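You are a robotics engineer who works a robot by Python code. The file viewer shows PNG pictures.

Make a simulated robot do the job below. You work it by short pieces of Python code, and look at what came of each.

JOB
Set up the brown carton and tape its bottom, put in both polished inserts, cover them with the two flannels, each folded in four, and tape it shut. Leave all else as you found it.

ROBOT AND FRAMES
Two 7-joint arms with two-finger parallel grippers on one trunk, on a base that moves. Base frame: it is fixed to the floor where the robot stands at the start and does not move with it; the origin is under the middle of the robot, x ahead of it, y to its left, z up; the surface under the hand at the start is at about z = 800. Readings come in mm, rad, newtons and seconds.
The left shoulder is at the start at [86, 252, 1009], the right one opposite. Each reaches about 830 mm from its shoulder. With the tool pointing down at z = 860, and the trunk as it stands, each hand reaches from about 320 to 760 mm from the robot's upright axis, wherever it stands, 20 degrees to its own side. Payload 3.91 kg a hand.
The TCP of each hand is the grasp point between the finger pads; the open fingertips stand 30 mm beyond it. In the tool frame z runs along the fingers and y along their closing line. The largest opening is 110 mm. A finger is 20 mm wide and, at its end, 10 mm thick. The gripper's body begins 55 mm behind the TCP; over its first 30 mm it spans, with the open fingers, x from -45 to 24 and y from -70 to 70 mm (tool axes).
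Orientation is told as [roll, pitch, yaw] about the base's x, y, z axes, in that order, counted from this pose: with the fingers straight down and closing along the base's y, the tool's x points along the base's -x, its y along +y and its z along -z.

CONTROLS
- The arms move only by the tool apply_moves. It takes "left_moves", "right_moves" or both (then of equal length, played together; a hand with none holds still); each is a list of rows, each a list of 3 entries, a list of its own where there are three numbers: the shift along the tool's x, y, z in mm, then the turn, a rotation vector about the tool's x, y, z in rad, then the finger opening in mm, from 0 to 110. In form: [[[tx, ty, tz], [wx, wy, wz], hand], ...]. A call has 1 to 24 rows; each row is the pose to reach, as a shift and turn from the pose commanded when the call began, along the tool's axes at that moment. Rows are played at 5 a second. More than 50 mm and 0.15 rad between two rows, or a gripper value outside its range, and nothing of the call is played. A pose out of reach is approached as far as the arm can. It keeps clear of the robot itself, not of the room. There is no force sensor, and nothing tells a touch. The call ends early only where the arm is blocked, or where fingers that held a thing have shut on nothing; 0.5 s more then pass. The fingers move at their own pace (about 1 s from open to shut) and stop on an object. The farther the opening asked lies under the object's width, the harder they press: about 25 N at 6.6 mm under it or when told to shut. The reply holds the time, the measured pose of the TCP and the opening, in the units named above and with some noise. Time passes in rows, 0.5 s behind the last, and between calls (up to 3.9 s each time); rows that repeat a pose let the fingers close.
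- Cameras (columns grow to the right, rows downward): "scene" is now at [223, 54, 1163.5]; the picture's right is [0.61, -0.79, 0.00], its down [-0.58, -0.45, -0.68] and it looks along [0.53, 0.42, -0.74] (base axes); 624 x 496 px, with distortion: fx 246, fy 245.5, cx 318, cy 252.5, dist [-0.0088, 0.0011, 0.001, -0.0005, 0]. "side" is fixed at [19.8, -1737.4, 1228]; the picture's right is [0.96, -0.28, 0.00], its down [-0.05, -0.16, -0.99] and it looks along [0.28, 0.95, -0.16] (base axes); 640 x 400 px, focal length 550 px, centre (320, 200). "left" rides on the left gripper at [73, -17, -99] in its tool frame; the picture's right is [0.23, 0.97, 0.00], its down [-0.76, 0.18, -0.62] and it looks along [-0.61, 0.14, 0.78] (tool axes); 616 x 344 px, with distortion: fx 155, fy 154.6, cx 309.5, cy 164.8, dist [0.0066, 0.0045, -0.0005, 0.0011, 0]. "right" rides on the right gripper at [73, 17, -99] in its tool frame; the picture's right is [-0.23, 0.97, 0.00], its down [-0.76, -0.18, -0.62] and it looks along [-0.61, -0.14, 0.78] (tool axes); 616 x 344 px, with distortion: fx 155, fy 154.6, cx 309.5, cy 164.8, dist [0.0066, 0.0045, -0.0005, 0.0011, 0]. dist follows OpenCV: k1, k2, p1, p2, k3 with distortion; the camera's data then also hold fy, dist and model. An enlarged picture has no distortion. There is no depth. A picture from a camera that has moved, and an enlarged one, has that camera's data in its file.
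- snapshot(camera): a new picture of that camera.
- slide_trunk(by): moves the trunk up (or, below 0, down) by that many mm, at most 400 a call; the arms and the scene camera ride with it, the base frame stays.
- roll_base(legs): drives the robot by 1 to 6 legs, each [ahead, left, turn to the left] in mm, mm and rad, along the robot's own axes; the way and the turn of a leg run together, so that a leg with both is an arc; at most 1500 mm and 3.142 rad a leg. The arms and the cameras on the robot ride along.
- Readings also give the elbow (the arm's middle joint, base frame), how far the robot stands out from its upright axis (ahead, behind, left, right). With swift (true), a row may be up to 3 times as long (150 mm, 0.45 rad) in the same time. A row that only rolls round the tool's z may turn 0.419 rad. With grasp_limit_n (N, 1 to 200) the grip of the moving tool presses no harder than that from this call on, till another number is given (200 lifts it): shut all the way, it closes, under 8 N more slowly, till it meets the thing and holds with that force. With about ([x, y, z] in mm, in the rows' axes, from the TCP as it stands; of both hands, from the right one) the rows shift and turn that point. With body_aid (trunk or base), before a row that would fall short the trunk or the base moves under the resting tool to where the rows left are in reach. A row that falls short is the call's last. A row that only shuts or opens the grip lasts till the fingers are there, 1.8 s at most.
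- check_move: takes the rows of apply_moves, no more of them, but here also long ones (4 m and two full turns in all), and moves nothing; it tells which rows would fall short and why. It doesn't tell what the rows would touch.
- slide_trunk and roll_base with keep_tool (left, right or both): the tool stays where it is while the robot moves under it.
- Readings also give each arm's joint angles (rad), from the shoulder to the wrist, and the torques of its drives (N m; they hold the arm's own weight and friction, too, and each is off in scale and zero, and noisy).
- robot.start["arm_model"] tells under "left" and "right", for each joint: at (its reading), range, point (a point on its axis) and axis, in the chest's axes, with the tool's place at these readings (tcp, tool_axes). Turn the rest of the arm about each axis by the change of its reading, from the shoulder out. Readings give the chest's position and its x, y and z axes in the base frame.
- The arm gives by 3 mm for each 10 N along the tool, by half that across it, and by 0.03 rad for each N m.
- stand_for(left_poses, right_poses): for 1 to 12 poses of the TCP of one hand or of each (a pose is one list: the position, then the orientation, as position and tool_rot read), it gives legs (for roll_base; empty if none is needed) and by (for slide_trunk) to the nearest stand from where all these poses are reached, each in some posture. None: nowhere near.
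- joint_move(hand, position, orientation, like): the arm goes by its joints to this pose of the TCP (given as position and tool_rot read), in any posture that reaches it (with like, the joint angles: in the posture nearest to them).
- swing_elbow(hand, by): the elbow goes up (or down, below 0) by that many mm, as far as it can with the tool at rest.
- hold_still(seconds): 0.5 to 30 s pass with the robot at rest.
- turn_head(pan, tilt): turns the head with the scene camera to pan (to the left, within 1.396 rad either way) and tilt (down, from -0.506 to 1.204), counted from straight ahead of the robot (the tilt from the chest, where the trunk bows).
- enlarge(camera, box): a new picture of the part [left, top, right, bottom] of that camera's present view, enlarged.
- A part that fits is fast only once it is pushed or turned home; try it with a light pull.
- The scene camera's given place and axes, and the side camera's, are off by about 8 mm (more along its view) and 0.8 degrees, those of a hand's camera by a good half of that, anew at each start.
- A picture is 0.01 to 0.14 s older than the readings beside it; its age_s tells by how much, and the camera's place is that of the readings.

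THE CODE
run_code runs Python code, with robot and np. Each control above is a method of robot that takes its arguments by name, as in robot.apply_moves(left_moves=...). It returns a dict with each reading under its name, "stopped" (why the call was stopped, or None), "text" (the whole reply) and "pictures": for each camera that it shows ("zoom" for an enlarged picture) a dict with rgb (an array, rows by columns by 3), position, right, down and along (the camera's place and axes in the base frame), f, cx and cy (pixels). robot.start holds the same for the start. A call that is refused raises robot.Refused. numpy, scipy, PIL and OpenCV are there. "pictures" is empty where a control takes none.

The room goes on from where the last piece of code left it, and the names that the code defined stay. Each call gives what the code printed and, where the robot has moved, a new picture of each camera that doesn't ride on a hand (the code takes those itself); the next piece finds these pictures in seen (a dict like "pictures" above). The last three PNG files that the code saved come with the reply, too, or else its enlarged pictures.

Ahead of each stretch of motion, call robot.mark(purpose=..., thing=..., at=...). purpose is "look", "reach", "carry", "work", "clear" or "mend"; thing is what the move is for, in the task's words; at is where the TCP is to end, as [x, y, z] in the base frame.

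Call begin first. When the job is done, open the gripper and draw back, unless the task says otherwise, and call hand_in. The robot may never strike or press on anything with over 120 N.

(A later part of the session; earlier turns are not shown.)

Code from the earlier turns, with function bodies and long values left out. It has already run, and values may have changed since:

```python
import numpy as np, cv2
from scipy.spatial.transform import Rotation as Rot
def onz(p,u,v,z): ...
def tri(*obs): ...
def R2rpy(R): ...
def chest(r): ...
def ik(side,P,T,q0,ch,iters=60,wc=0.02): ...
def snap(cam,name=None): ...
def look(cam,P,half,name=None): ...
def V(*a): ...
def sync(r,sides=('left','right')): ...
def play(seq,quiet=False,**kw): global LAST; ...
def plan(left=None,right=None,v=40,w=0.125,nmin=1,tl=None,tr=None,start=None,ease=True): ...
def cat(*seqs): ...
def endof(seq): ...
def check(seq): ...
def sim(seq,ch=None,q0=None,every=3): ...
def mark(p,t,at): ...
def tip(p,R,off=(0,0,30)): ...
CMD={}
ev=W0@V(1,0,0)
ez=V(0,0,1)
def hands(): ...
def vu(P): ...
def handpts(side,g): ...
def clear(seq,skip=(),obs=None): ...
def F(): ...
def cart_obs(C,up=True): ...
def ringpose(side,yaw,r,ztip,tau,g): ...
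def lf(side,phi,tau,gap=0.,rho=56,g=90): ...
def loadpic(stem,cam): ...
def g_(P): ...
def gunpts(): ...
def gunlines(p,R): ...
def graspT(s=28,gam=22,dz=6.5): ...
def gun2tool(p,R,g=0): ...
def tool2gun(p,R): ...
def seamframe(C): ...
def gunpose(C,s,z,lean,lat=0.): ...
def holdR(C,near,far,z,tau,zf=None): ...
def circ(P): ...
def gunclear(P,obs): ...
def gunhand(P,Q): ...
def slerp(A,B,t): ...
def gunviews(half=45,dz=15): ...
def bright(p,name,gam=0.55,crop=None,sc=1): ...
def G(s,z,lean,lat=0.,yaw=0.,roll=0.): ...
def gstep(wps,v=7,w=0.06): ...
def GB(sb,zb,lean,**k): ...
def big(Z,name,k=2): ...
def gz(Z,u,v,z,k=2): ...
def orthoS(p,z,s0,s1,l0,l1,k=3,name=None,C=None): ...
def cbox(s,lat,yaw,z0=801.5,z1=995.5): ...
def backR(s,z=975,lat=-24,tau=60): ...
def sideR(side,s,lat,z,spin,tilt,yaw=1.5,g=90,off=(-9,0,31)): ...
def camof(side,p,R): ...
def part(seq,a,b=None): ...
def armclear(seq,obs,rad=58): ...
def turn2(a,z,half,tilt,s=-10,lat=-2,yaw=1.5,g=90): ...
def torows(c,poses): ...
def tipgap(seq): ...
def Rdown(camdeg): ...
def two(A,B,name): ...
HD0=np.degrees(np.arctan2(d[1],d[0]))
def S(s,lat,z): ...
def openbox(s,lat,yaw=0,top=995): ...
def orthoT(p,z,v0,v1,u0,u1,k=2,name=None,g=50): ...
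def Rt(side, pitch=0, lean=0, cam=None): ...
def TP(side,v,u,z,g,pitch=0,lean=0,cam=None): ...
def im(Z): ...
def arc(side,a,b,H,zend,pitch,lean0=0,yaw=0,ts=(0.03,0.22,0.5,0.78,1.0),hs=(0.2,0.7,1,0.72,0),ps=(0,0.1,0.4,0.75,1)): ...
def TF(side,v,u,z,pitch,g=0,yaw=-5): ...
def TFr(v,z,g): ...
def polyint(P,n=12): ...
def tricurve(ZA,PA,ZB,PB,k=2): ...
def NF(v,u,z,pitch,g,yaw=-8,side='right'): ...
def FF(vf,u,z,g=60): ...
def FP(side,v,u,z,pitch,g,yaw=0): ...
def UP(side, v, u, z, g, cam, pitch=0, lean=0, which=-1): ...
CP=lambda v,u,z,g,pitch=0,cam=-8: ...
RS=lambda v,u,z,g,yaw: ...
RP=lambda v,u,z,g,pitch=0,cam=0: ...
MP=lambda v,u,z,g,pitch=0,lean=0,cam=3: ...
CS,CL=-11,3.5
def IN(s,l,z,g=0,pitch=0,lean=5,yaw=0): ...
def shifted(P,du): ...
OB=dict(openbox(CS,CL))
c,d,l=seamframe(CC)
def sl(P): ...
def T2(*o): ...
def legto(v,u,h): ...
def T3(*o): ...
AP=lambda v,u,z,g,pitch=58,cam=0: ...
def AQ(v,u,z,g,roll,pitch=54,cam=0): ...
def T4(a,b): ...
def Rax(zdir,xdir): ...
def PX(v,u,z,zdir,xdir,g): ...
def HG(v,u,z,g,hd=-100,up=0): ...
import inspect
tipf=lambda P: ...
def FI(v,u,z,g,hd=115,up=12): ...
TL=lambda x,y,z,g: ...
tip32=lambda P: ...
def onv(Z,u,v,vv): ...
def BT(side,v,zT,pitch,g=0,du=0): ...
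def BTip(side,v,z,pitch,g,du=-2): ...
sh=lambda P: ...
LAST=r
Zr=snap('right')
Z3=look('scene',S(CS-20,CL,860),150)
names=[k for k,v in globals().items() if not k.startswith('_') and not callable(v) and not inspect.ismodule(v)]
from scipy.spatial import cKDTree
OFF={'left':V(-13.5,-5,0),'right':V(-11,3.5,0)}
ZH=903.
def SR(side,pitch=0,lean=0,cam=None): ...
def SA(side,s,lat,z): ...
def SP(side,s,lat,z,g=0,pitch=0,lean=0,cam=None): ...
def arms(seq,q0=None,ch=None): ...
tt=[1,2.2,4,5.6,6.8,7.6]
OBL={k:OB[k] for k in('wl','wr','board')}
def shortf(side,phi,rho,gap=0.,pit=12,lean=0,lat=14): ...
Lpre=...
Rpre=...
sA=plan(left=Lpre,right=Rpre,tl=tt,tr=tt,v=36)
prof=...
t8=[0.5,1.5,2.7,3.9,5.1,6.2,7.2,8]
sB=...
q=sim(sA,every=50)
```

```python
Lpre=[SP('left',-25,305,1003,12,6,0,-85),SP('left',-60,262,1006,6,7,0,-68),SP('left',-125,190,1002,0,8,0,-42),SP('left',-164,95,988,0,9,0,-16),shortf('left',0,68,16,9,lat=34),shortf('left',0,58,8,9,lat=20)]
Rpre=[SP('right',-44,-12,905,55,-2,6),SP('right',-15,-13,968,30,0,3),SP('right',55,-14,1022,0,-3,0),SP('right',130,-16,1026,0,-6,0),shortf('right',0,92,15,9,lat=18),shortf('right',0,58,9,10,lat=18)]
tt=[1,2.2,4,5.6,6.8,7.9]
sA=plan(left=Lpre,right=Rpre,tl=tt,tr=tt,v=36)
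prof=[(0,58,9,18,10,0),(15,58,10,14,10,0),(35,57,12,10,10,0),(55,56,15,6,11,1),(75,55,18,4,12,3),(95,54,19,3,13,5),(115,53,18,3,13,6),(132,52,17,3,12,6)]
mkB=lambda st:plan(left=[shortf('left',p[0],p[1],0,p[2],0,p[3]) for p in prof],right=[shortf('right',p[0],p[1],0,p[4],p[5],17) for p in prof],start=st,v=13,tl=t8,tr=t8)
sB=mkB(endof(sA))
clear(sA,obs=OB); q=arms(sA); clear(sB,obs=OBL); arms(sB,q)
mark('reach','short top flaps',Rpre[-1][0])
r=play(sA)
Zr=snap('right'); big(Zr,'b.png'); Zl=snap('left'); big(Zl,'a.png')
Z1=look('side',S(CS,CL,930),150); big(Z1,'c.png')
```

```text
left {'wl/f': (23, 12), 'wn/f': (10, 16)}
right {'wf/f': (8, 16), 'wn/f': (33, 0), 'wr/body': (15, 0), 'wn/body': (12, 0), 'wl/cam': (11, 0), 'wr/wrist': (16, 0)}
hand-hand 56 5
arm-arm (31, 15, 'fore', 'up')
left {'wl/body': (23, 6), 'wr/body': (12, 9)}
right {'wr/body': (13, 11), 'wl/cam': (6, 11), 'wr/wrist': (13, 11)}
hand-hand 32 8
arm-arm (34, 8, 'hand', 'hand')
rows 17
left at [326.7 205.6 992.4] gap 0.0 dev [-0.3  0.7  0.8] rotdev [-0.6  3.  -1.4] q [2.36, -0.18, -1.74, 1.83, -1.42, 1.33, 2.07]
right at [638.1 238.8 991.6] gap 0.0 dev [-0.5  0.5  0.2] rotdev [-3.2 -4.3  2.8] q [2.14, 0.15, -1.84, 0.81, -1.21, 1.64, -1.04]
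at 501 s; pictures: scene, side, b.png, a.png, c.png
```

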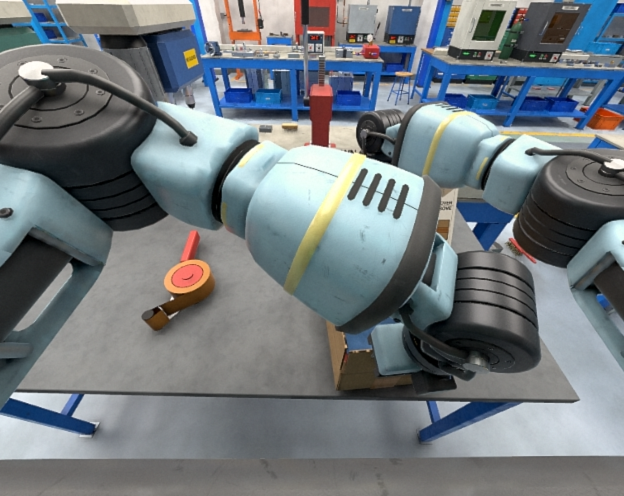

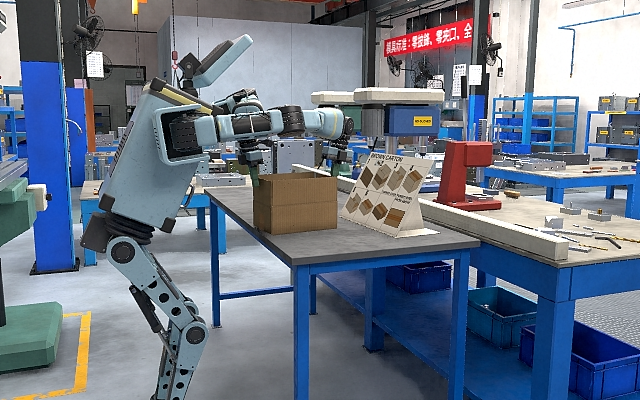

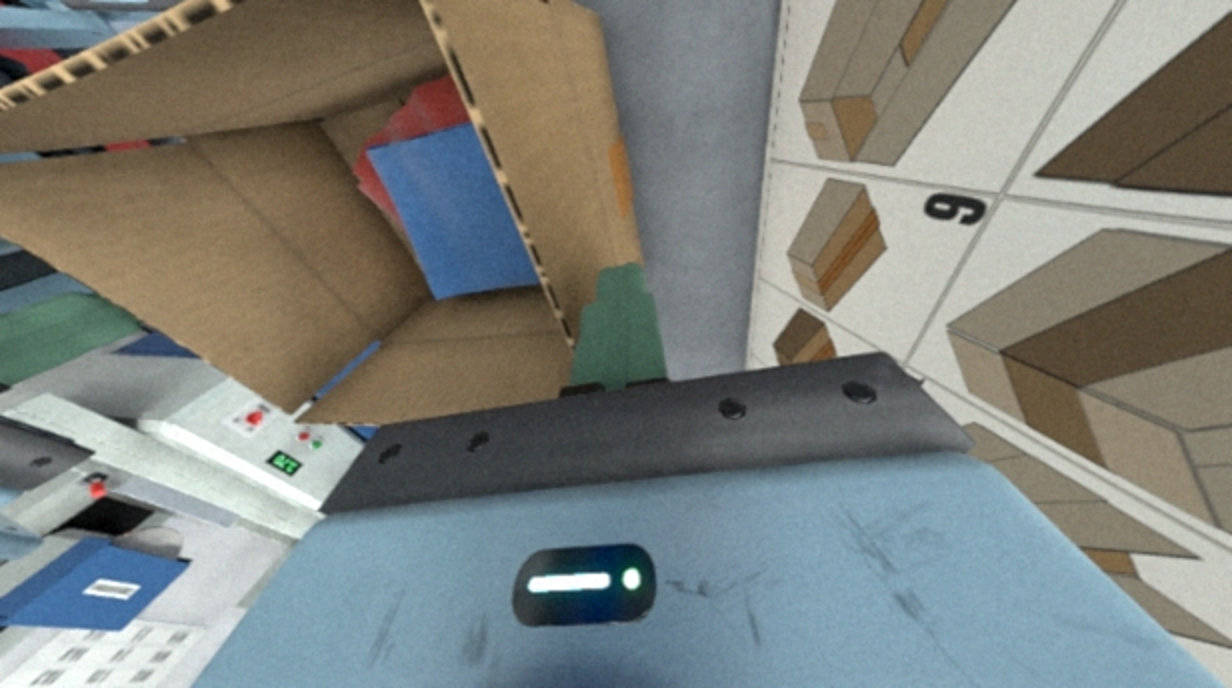

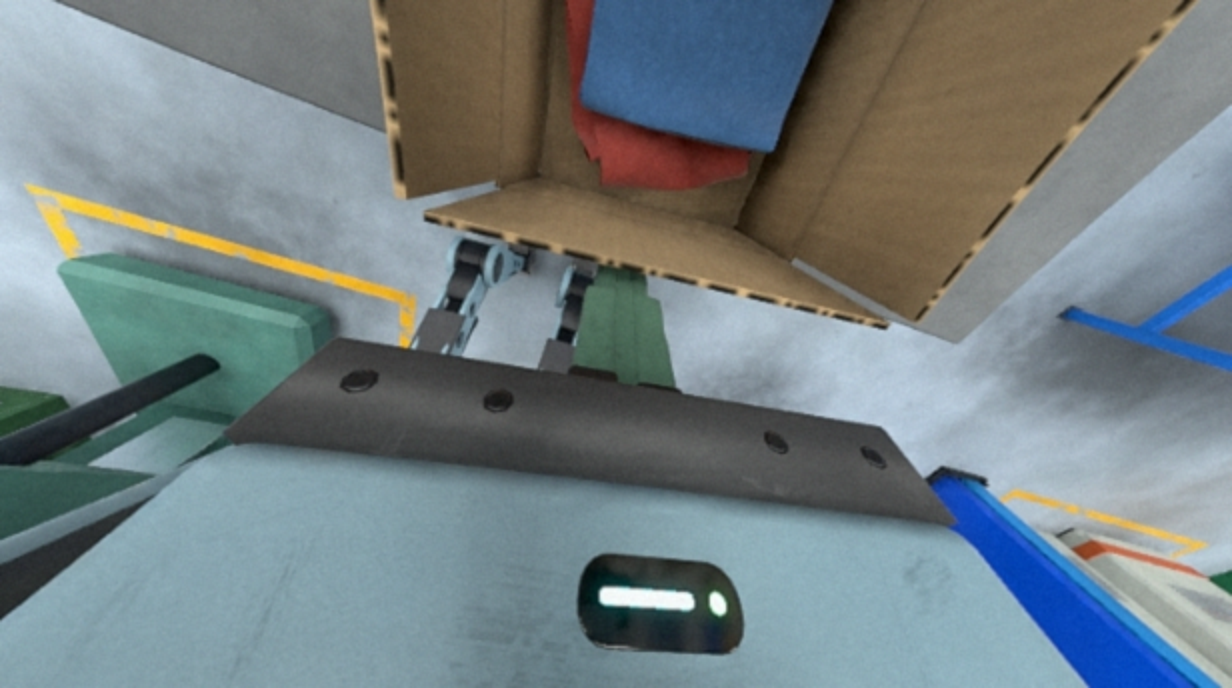

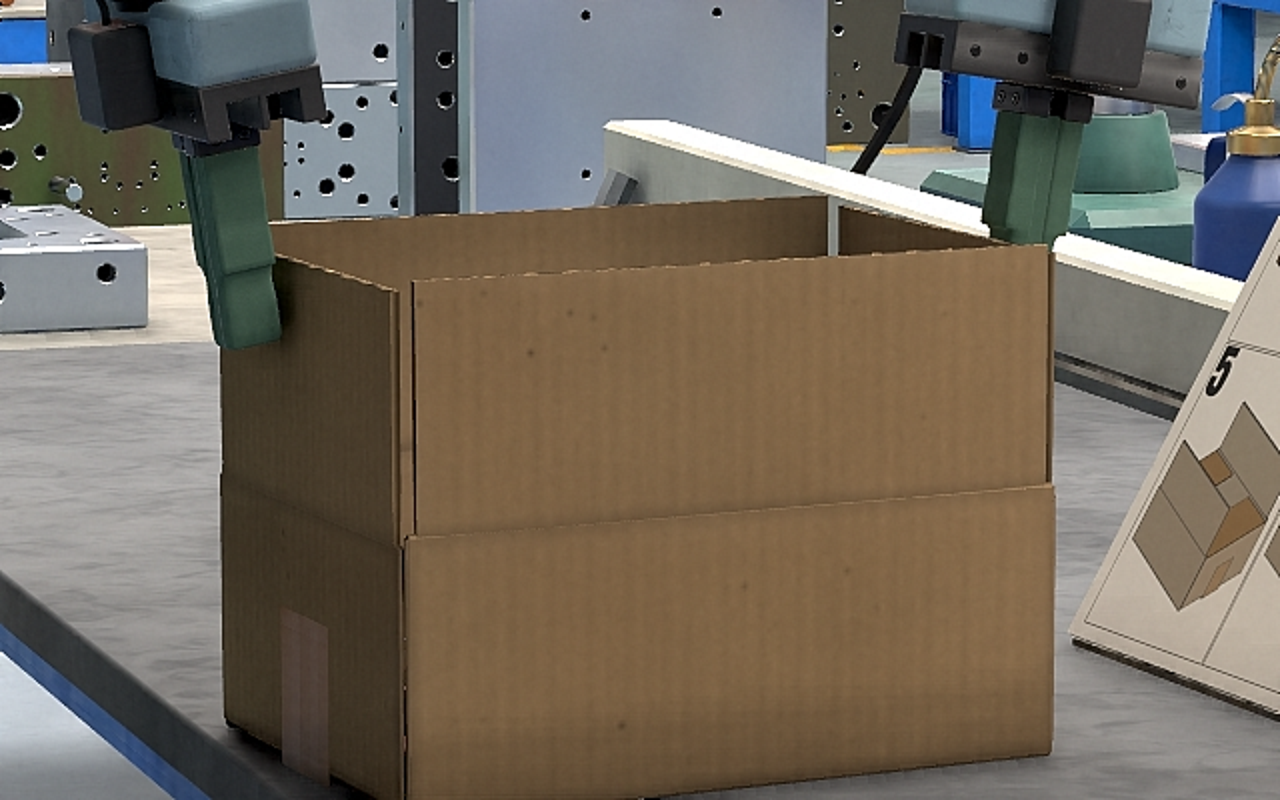

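```python
for n,px in [('NL long',(401,194)),('NR long',(920,318)),('near flap L',(424,214)),('near flap R',(887,326)),('L long far',(378,5)),('R long far',(1183,5))]:
    print(n,np.round(sl(onz(Zl,px[0]/2,px[1]/2,993.5)),1))
for n,px in [('far flap a',(430,3)),('far flap b',(570,340)),('L long',(5,98)),('L long2',(200,3))]:
    print(n,np.round(sl(onz(Zr,px[0]/2,px[1]/2,993.5)),1))
print('blue near-right',T2((Zl,774,152),(Zr,437,299)),'near-left',T2((Zl,581,100),(Zr,367,149)))
```

```text
NL long [-141.1   90.4  993.5]
NR long [-142.4 -102.2  993.5]
near flap L [-145.5   84.1  993.5]
near flap R [-148.5  -91.6  993.5]
L long far [-99.1  91.  993.5]
R long far [-54.4 -99.4 993.5]
far flap a [122.3  81.6 993.5]
far flap b [121.3 -19.5 993.5]
L long [-31.2  92.8 993.5]
L long2 [ 63.5  94.3 993.5]
blue near-right (array([-78., -78., 860.]), [4.4, 4.4]) near-left (array([-78.,  55., 828.]), [3.3, 3.3])
at 501 s; pictures: none, as the robot has not moved
```

```python
sB=mkB(CMD)
mark('work','short top flaps',sB['right'][-1][0])
r=play(sB); F()
Zr=snap('right'); big(Zr,'b.png'); Zl=snap('left'); big(Zl,'a.png')
Z1=look('side',S(CS,CL,930),150); big(Z1,'c.png')
```

```text
rows 12
left at [394.6 202.4 904.9] gap 0.0 dev [1.4 1.4 1.4] rotdev [-3.  -9.1  3.1] q [2.19, -0.24, -1.92, 1.67, -1.72, 1.28, 2.05]
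right at [569.3 223.  904.5] gap 0.0 dev [-2.7  0.9  1.2] rotdev [-4.6  3.7  2.3] q [2.05, 0.39, -1.86, 1.26, -1.22, 1.41, -0.86]
F ('left', array([ 3.8, -0.8, -0.3])) ('right', array([-3.7, -1.3,  0.2]))
at 504 s; pictures: scene, side, b.png, a.png, c.png
```

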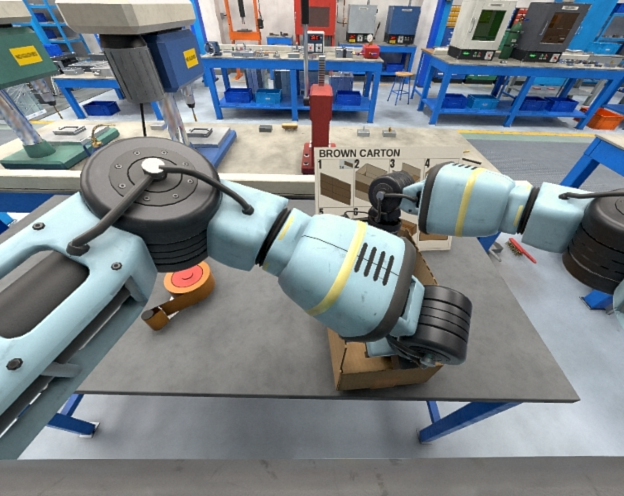

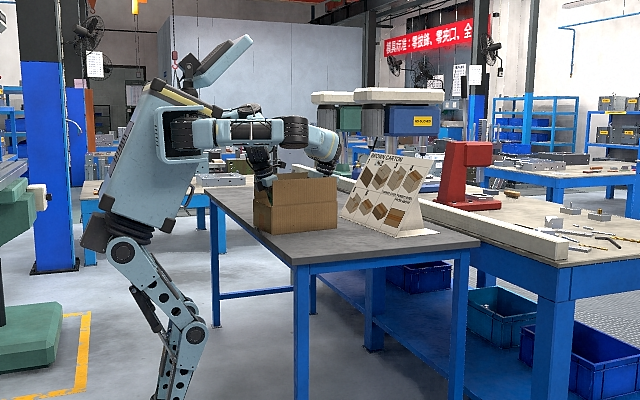

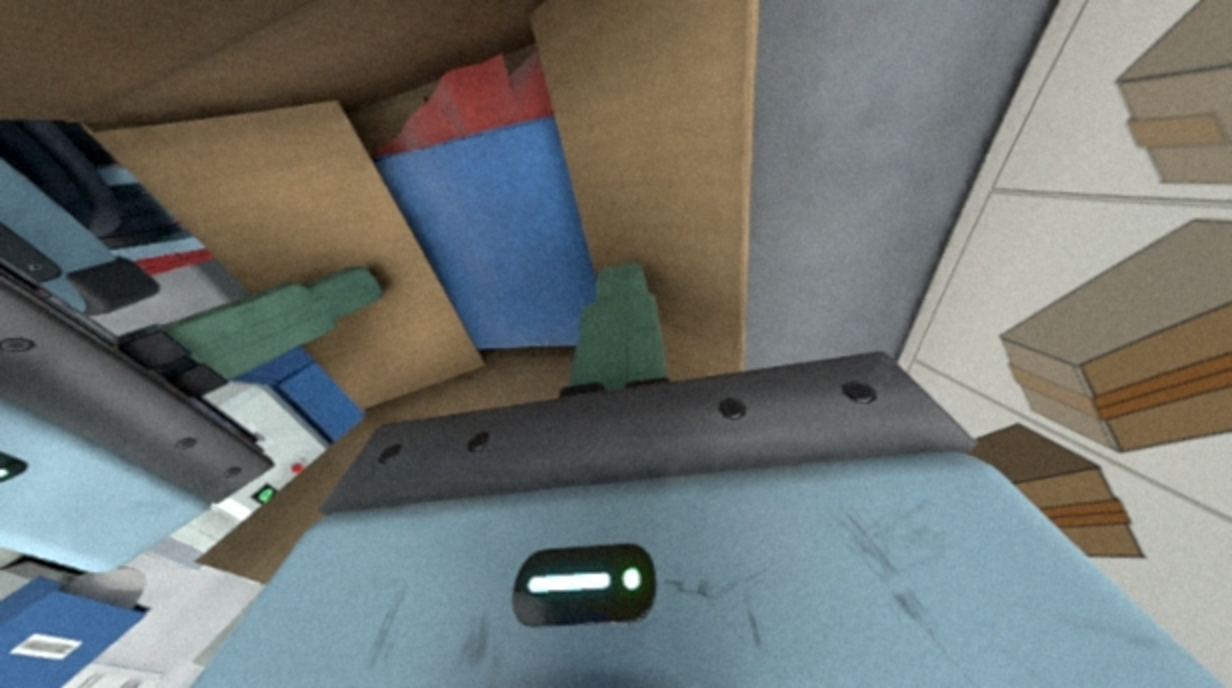

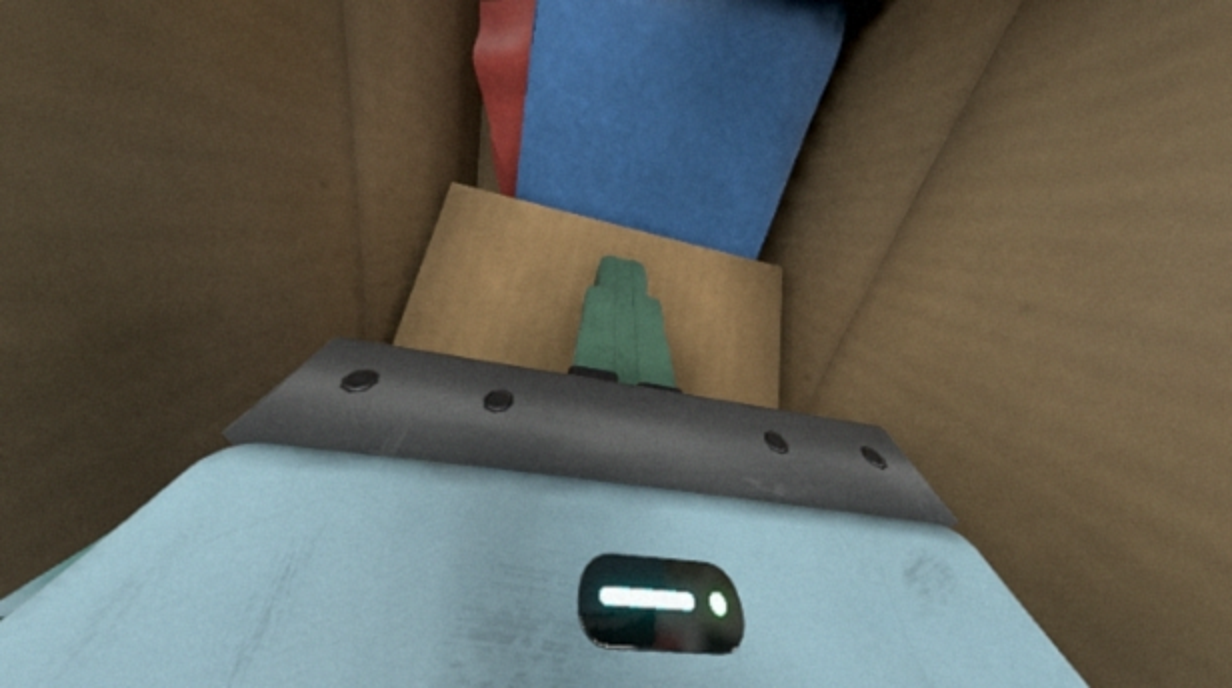

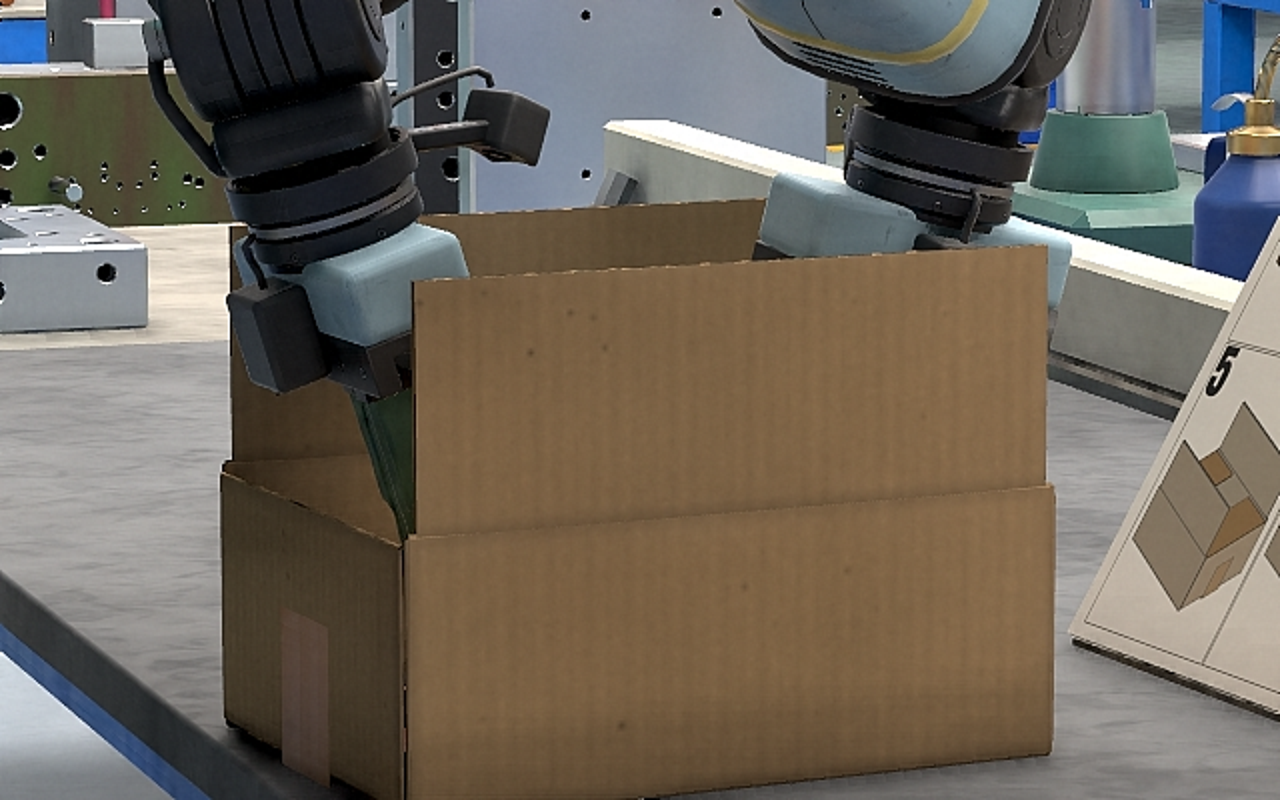

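```python
TOPZ=907.5
SNl=-13.5-131; SFl=-13.5+131
kw2=dict(lat=-5,yaw=0)
gp=[G(SNl-40,TOPZ-40,-28,**kw2),G(SNl-12+5,TOPZ-46,-28,**kw2),G(SNl-10,TOPZ,-20,**kw2),G(SNl+10,TOPZ+9.5,-10,**kw2),G(0,TOPZ+9.5,-8,**kw2),G(SFl-10,TOPZ+9.5,-5,**kw2),G(SFl+12,TOPZ-5,9,**kw2),G(SFl+5,TOPZ-55,9,**kw2),GB(SFl-10,TOPZ-31,-1.5,**kw2),G(SFl+40,TOPZ-55,-1.5,**kw2)]
ch=chest(LAST); q=np.array([1.5,0.8,-1.2,2.0,-0.5,0.8,-1.5])
for P in gp:
    q,e1,e2,pts=ik('left',P[0],P[1],q,ch,iters=80)
    print(np.round(vu(P[0])),'err',round(e1),round(e2,2),np.round(q,2).tolist(),'wrist',np.round(vu(pts[5])),'d',round(np.linalg.norm(pts[5]-pts[1])),'elbow',np.round(vu(pts[3])))
print(robot.stand_for(left_poses=[list(map(float,np.concatenate([P[0],R2rpy(P[1])]))) for P in gp]) ['text'])
for k in ('HOLD','PIN','PIN2'):
    P=globals()[k]; print(k,np.round(sl(P[0]+P[1]@V(-9,0,31)),1),P[2])
```

```text
[ 342.  157. 1068.] err 0 0.0 [1.33, 0.37, -1.46, 2.24, -0.64, -0.32, -1.4] wrist [ 313.  338. 1020.] d 333 elbow [339. 640. 958.]
[ 375.  160. 1062.] err 0 0.0 [1.3, 0.39, -1.39, 2.16, -0.67, -0.2, -1.34] wrist [ 345.  342. 1014.] d 356 elbow [334. 644. 954.]
[ 399.  163. 1104.] err 0 0.0 [1.46, 0.39, -1.38, 2.17, -0.49, -0.27, -1.23] wrist [ 364.  343. 1058.] d 354 elbow [363. 646. 997.]
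[ 452.  168. 1104.] err 0 0.0 [1.47, 0.4, -1.32, 2.04, -0.39, -0.17, -1.11] wrist [ 409.  348. 1061.] d 387 elbow [ 365.  648. 1001.]
[ 593.  183. 1101.] err 0 0.0 [1.51, 0.3, -1.17, 1.53, -0.38, 0.25, -1.06] wrist [ 548.  363. 1059.] d 503 elbow [ 380.  617. 1012.]
[ 709.  195. 1097.] err 0 0.0 [1.63, 0.07, -1.07, 0.86, -0.34, 0.66, -1.09] wrist [ 662.  374. 1056.] d 607 elbow [ 404.  543. 1047.]
[ 772.  201. 1055.] err 12 0.05 [1.72, -0.16, -0.98, 0.26, -0.38, 0.89, -0.97] wrist [ 696.  381. 1028.] d 642 elbow [ 405.  468. 1082.]
[ 765.  201. 1005.] err 15 0.06 [1.64, -0.17, -0.95, 0.26, -0.4, 0.9, -1.05] wrist [685. 380. 982.] d 642 elbow [ 398.  467. 1058.]
[ 733.  197. 1026.] err 0 0.0 [1.63, -0.15, -0.93, 0.33, -0.41, 0.96, -1.22] wrist [684. 377. 987.] d 641 elbow [ 398.  474. 1053.]
[ 770.  201. 1026.] err 19 0.08 [1.64, -0.14, -0.89, 0.33, -0.46, 0.89, -1.18] wrist [688. 382. 998.] d 641 elbow [ 400.  476. 1058.]
legs: [[150.0, 150.0, 0.0], [0.0, 0.0, -0.524]]
by: 0.0
HOLD [ 64.4 -15.4 993.5] 110
PIN [ 10. -62. 992.] 90
PIN2 [ 51.5 -72.  991.5] 82.99999999999997
at 504 s; pictures: scene, side
```

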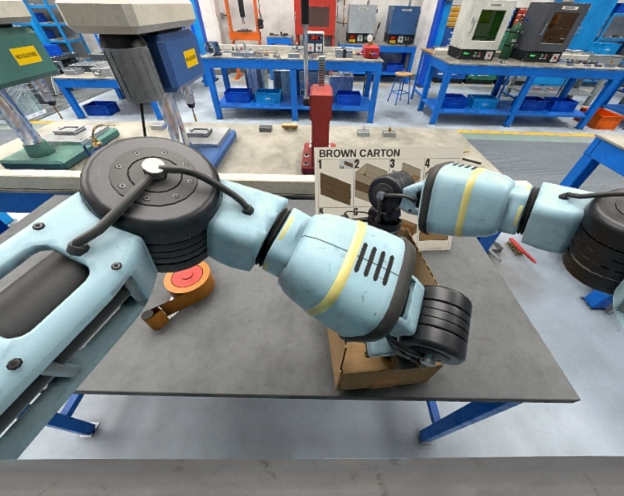

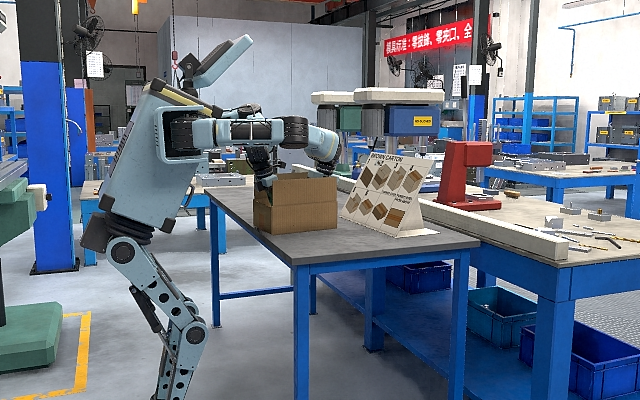

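```python
def longf(side,phi,rho,s,g,tau,gap=0.,zh=903.5):
    sg=1 if side=='left' else -1; f=np.radians(phi)
    e=V(0,-sg*np.sin(f),np.cos(f)); n=V(0,sg*np.cos(f),np.sin(f))
    R=SR(side,0,-sg*tau); nw=l*n[1]+ez*n[2]; a=R[:,0]; y=a*np.tanh(6*(a@nw))
    X=V(s,sg*89.5,zh)+e*rho+n*(2+gap)
    return [tip(SA(side,*X)+y*9,R,(0,0,31.5)),R,g]
DB=-45*ev
back=lambda P:[P[0]+DB,P[1],P[2]]
Lw=[shortf('left',108,54,0,18,0,3),shortf('left',80,56,4,17,0,3),SP('left',-82,8,965,0,13,0,-5),SP('left',-80,25,1020,8,9,-3,-22),SP('left',-62,95,1028,35,5,-15,-52),back(longf('left',0,98,25,60,30,35)),back(longf('left',0,58,30,70,42,22))]
Rw=[shortf('right',108,54,0,13,5,17),shortf('right',80,56,4,12,3,17),SP('right',80,-20,965,0,-9,2),SP('right',72,-30,1020,15,-5,6),SP('right',50,-90,1028,45,-2,18),back(longf('right',0,98,58,70,32,35)),back(longf('right',0,54,59,80,44,22))]
t7=[1.2,2.4,3.8,5.4,7.6,9.6,10.8]
sC=plan(left=Lw,right=Rw,tl=t7,tr=t7,v=34,w=0.14)
print(len(sC['left'])); clear(sC,obs=OBL); q=sim(sC,every=6); arms(sC)
```

```text
17
left {'wl/f': (18, 16), 'wl/body': (23, 0), 'wr/body': (12, 0)}
right {'wr/f': (17, 16), 'wr/body': (16, 0), 'wl/cam': (11, 0), 'wr/wrist': (21, 0)}
hand-hand 13 5
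left 0 p [404. 203. 919.] err 0 0.00 [2.19, -0.23, -1.88, 1.66, -1.72, 1.33, 2.01] elbow [ 359.  482. 1204.] wrist [ 347.  191. 1100.]
left 6 p [ 394.  250. 1056.] err 0 0.00 [2.28, 0.06, -1.56, 1.82, -1.46, 1.45, 1.29] elbow [ 355.  575. 1247.] wrist [ 364.  267. 1243.]
left 12 p [ 417.  348. 1045.] err 0 0.00 [2.07, 0.51, -1.45, 2.03, -1.5, 1.28, 0.27] elbow [ 322.  717. 1181.] wrist [ 396.  420. 1219.]
left 16 p [438. 356. 979.] err 0 0.00 [1.76, 0.67, -1.4, 2.04, -1.63, 0.95, -0.16] elbow [ 285.  760. 1093.] wrist [ 413.  481. 1120.]
right 0 p [561. 220. 919.] err 0 0.00 [2.06, 0.41, -1.83, 1.31, -1.23, 1.45, -0.82] elbow [ 417.  -23. 1166.] wrist [ 606.  213. 1104.]
right 6 p [ 559.  185. 1056.] err 0 0.00 [2.21, 0.62, -1.61, 1.52, -1.25, 1.57, -0.75] elbow [ 391.  -88. 1213.] wrist [ 577.  156. 1243.]
right 12 p [ 534.   98. 1044.] err 0 0.00 [2.02, 0.98, -1.42, 1.7, -1.17, 1.47, -0.92] elbow [ 329. -187. 1165.] wrist [ 553.   18. 1216.]
right 16 p [524.  93. 974.] err 0 0.00 [1.71, 1.08, -1.32, 1.69, -1.0, 1.24, -1.19] elbow [ 297. -212. 1111.] wrist [ 550.  -36. 1111.]
arm-arm (16, 5, 'hand', 'hand')
at 504 s; pictures: none, as the robot has not moved
```

```python
Lw=[shortf('left',108,54,0,18,0,3),shortf('left',80,54,4,17,0,3),SP('left',-92,8,965,0,14,0,0),SP('left',-94,25,1020,8,11,-3,-12),SP('left',-74,98,1028,35,6,-15,-45),back(longf('left',0,98,22,60,30,35)),back(longf('left',0,58,30,70,42,22))]
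Rw=[shortf('right',108,54,0,13,5,17),shortf('right',80,54,4,12,3,17),SP('right',88,-20,965,0,-9,2),SP('right',84,-32,1020,15,-6,6),SP('right',58,-92,1028,45,-2,18),back(longf('right',0,98,58,70,32,35)),back(longf('right',0,54,59,80,44,22))]
sC=plan(left=Lw,right=Rw,tl=t7,tr=t7,v=34,w=0.14)
print(len(sC['left'])); clear(sC,obs=OBL); arms(sC)
mark('reach','long top flaps',longf('right',0,54,59,80,44,5)[0])
r=play(sC)
leg=legto(75,288,0.103); print(leg)
Z3=look('scene',S(CS,CL,900),190); big(Z3,'c.png')
Z1=look('side',S(CS,CL,930),170); big(Z1,'a.png')
```

```text
18
left {'wl/f': (18, 17), 'wl/body': (23, 0), 'wr/body': (12, 0)}
right {'wr/f': (17, 17), 'wr/body': (16, 0), 'wl/cam': (11, 0), 'wr/wrist': (21, 0)}
hand-hand 32 0
arm-arm (34, 0, 'hand', 'hand')
rows 18
left at [438.  357.4 979.6] gap 71.0 dev [-0.3  1.4  0.7] rotdev [ 0.   0.  -2.8] q [1.85, 0.68, -1.5, 2.05, -1.58, 0.87, -0.16]
right at [523.6  94.4 974.3] gap 78.2 dev [-0.4  1.2  0.4] rotdev [-3.6 -2.2  1.4] q [1.97, 1.09, -1.66, 1.7, -0.87, 1.13, -1.26]
[45.57515678559553, -0.15592287991984724, -0.0050000000000000044]
at 508 s; pictures: scene, side, c.png, a.png
```

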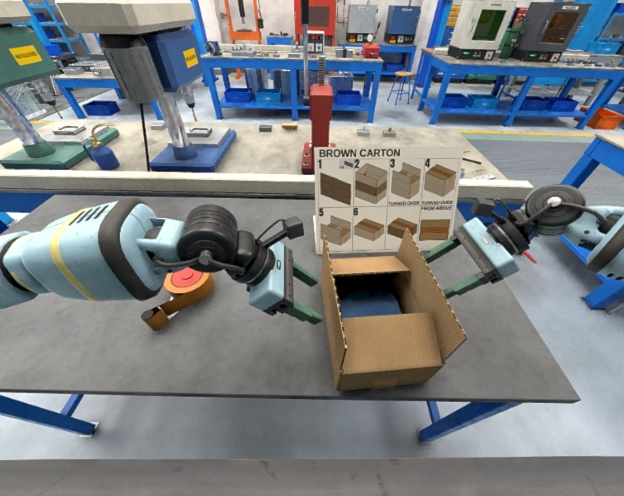

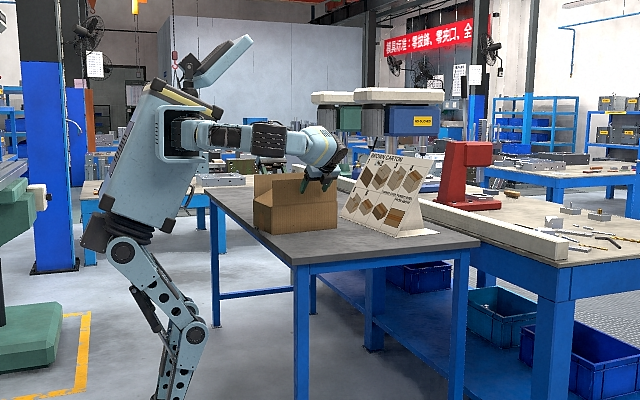

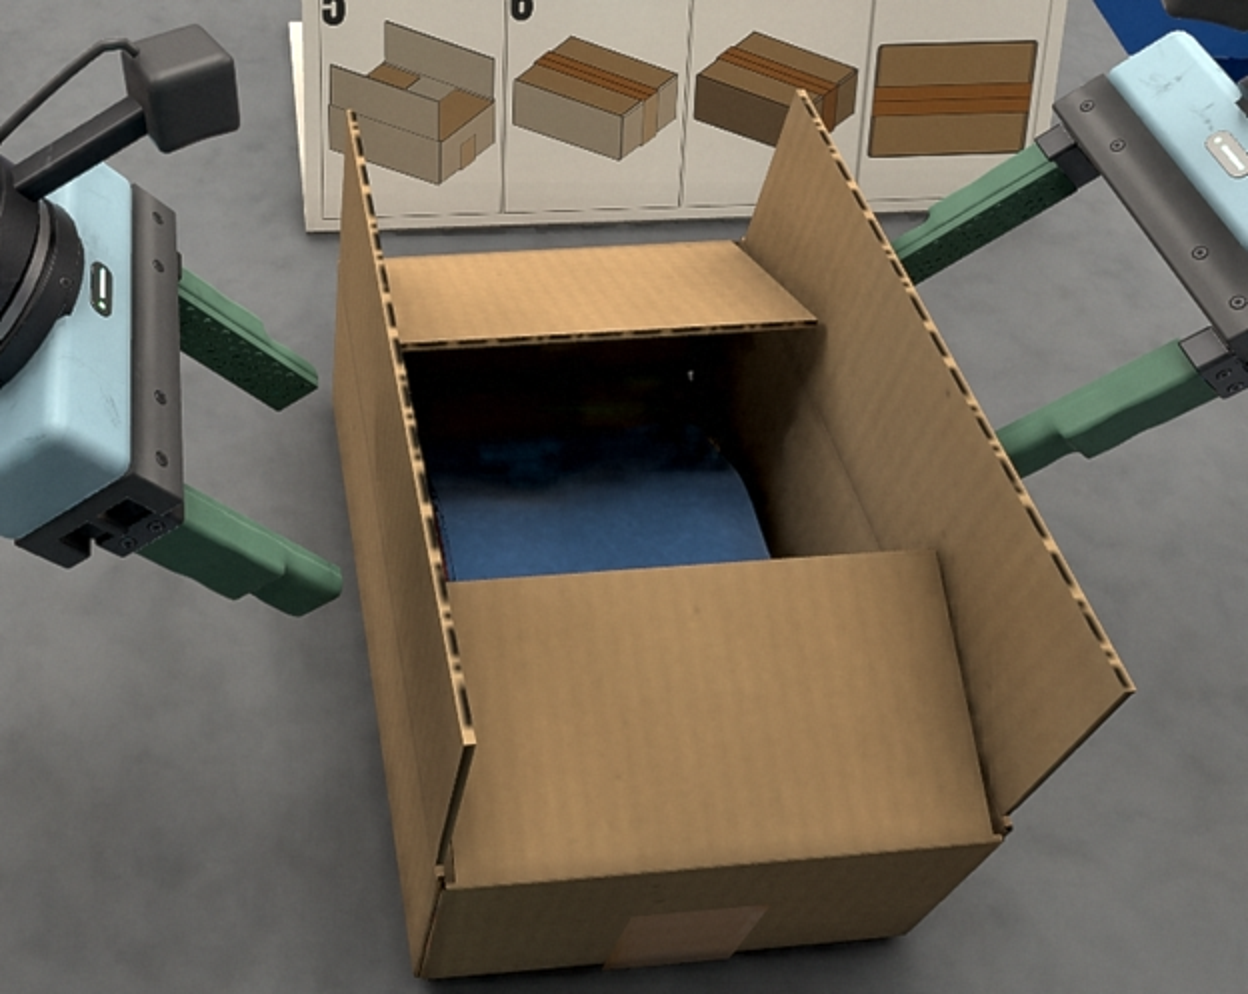

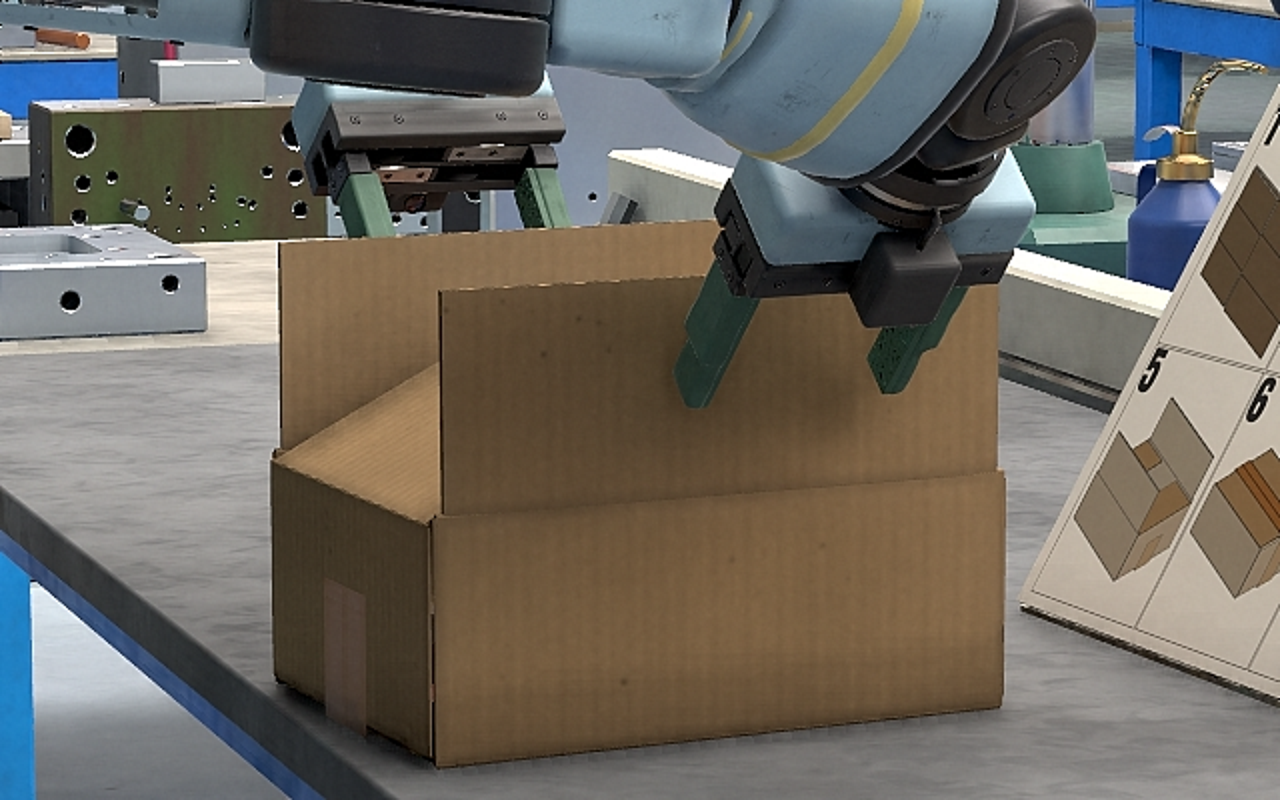

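```python
mark('reach','long top flaps',longf('right',0,54,59,80,44,22)[0])
r=robot.roll_base(legs=[leg]); print(r['stopped'], r['robot x, y, heading']); LAST=r; sync(r)
for s in CMD: print(s,np.round(sl(tip32(CMD[s]))-OFF[s],1))
Zl=snap('left'); Zr=snap('right'); big(Zl,'a.png'); big(Zr,'b.png')
Z3=look('scene',S(CS,CL,900),190); big(Z3,'c.png')
```

```text
None [46.7, 292.6, 0.107]
left [ 30.  117.4 954.8]
right [  57.3 -121.5  950.3]
at 509 s; pictures: scene, side, a.png, b.png, c.png
```

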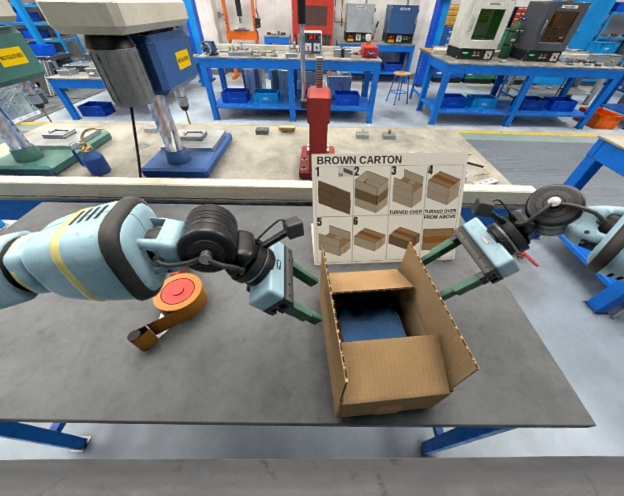

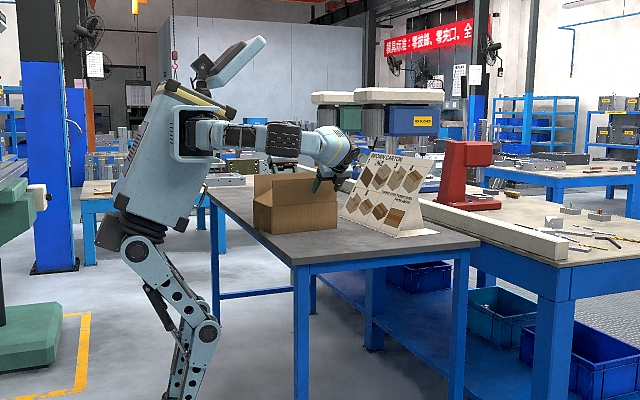

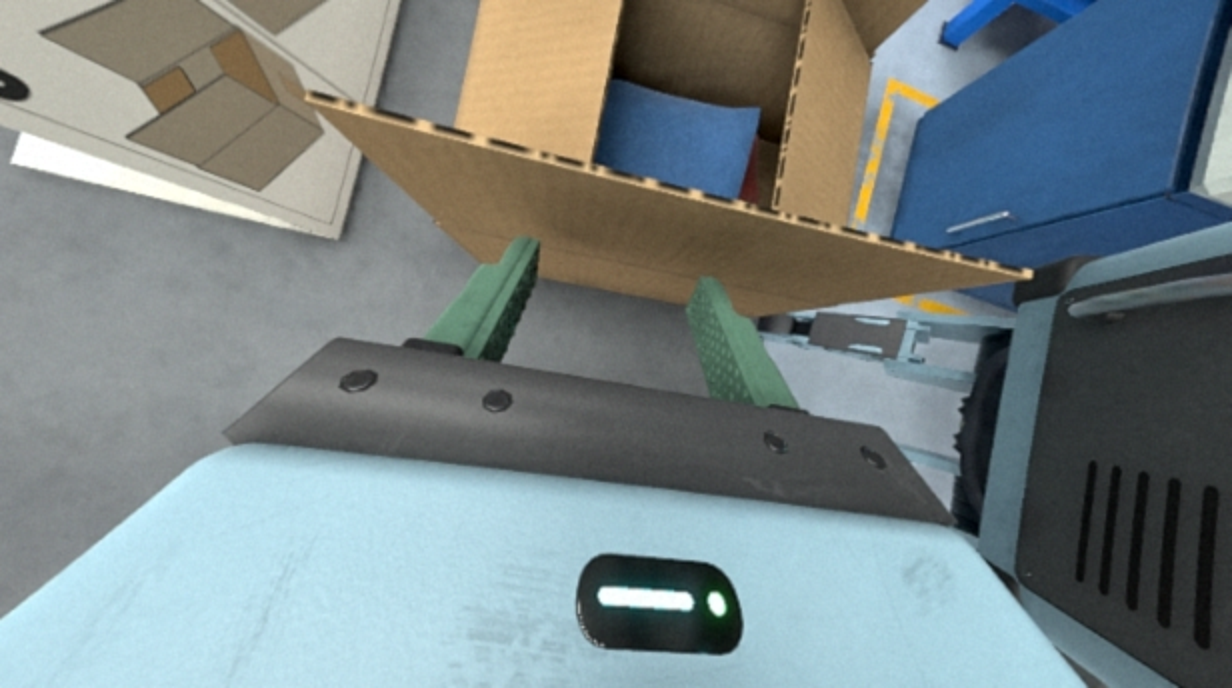

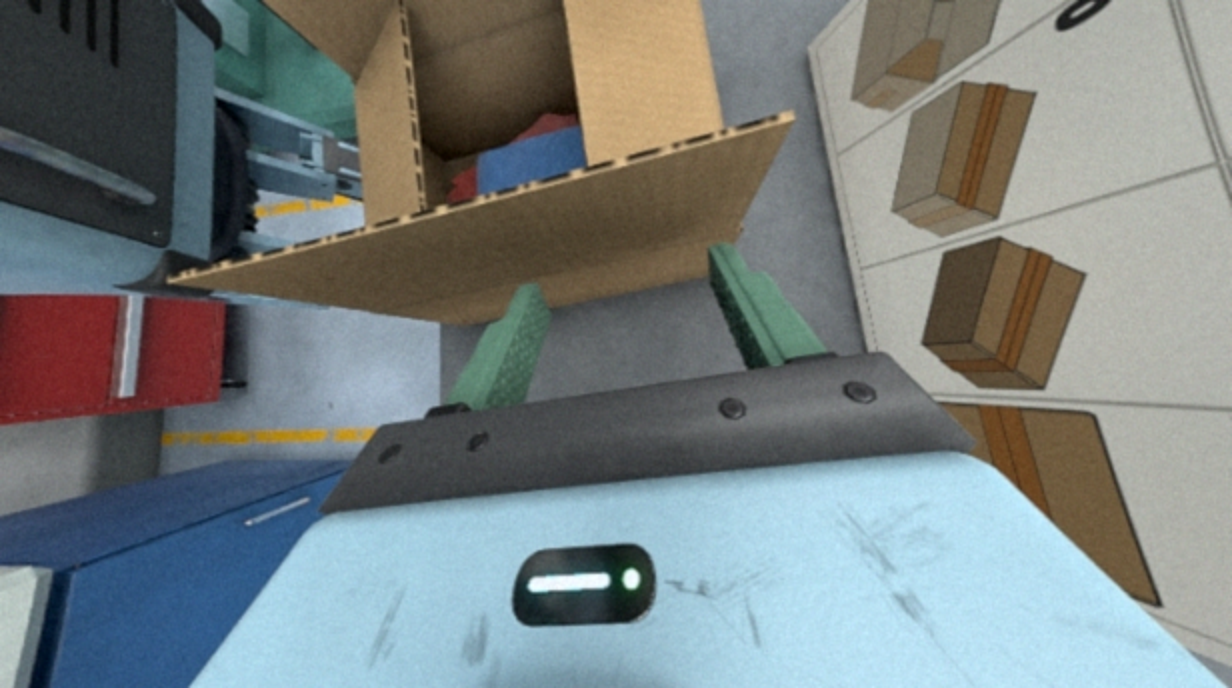

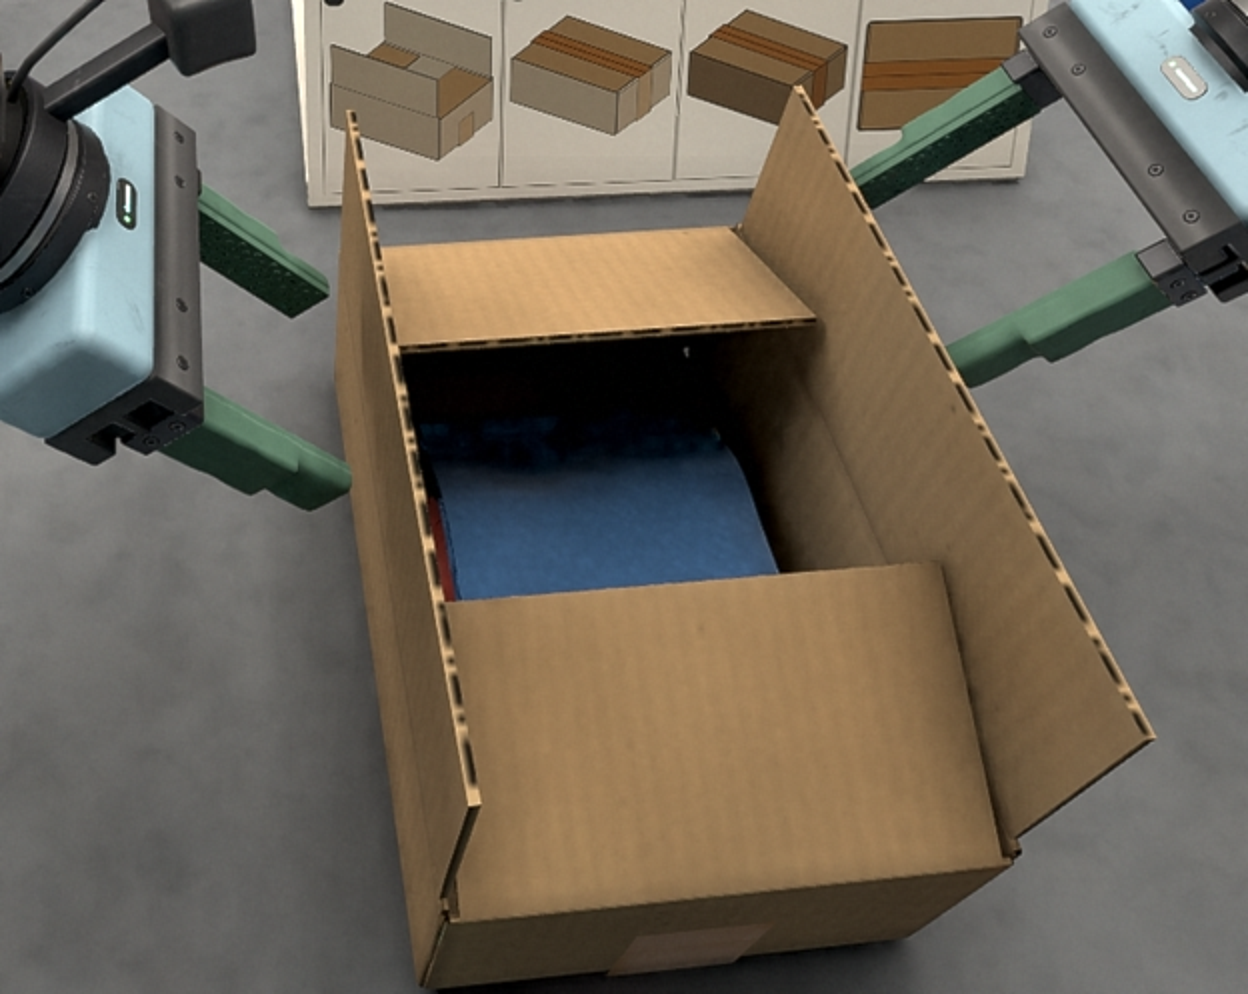

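```python
for n,Z,a,b in [('L far',Zl,(308,95),(351,112)),('L near',Zl,(1031,274),(474,804)),('R far',Zr,(793,115),(800,88)),('R near',Zr,(168,279),(1151,738))]:
    X,res=tri((Z,a[0]/2,a[1]/2),(Z3,b[0]/2,b[1]/2)); print(n,np.round(sl(X),1),np.round(res,1),'hand only',np.round(sl(onz(Z,a[0]/2,a[1]/2,994)),1))
print('near flap tip',np.round(sl(tri((Zl,808/2,3/2),(Z3,930/2,563/2))[0]),1))
Lw=[SP('left',22,124,990,85,0,-32),SP('left',10,100,1022,105,0,-18),SP('left',2,58,1020,110,0,-7),SP('left',0,38,985,110,0,-3),SP('left',0,37,945,110,0,-3)]
Rw=[longf('right',0,70,59,80,44,5)]
sA=plan(left=Lw,right=Rw,v=30,w=0.13)
sB=plan(left=[SP('left',0,37,899,110,0,-3)],v=13,start=endof(sA))
sC=plan(right=[longf('right',p,r_,59,80,t_,g_) for p,r_,t_,g_ in [(5,70,44,0),(20,70,44,0),(40,68,45,0),(60,62,47,0),(78,52,49,0),(90,43,50,0)]],v=12,start=endof(sB))
seq=cat(sA,sB,sC); print(len(sA['left']),len(seq['left']))
clear({'left':seq['left']},obs=OBL); clear(seq,obs={'board':OB['board']}); arms(seq); sim(seq,every=9); check(seq)
```

```text
L far [ 109.    97.2 1003.9] [3.2 3.2] hand only [121.2  89.4 994. ]
L near [-140.3   92.5 1000.1] [2.8 2.8] hand only [-151.9   85.7  994. ]
R far [114.7 -87.  992.7] [0.8 0.8] hand only [114.8 -87.4 994. ]
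R near [-140.6  -89.   993. ] [0.4 0.4] hand only [-139.1  -89.8  994. ]
near flap tip [-67.3 -77.7 941.1]
9 27
left {'wl/f': (13, 0), 'wl/body': (9, 13), 'wr/cam': (32, 13)}
left {}
right {}
hand-hand 3 22
arm-arm (3, 22, 'hand', 'hand')
left 0 p [480. 359. 996.] err 0 0.00 [1.9, 0.65, -1.48, 2.05, -1.57, 0.97, -0.1] elbow [ 342.  760. 1128.] wrist [ 457.  473. 1146.]
left 9 p [474. 254. 971.] err 0 0.00 [2.11, 0.03, -1.67, 1.62, -1.48, 1.42, 0.11] elbow [ 414.  566. 1187.] wrist [ 472.  264. 1160.]
left 18 p [474. 254. 931.] err 0 0.00 [2.04, 0.02, -1.7, 1.61, -1.55, 1.38, 0.12] elbow [ 416.  565. 1162.] wrist [ 472.  264. 1121.]
left 26 p [474. 254. 931.] err 0 0.00 [2.03, 0.02, -1.7, 1.61, -1.56, 1.39, 0.12] elbow [ 416.  565. 1160.] wrist [ 472.  264. 1121.]
right 0 p [567.  97. 975.] err 0 0.00 [1.94, 1.09, -1.61, 1.7, -0.9, 1.15, -1.25] elbow [ 343. -210. 1142.] wrist [ 593.  -32. 1112.]
right 9 p [565. 114. 990.] err 0 0.00 [1.76, 1.06, -1.33, 1.72, -1.01, 1.23, -1.12] elbow [ 348. -204. 1117.] wrist [ 592.  -15. 1127.]
right 18 p [560. 141. 987.] err 0 0.00 [1.69, 1.01, -1.24, 1.76, -1.08, 1.22, -1.03] elbow [ 357. -193. 1101.] wrist [ 586.   12. 1124.]
right 26 p [553. 173. 933.] err 0 0.00 [1.51, 0.95, -1.2, 1.74, -1.1, 1.1, -1.12] elbow [ 357. -180. 1062.] wrist [ 582.   30. 1055.]
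left 27 every row is in reach
right 27 every row is in reach
at 509 s; pictures: scene, side
```

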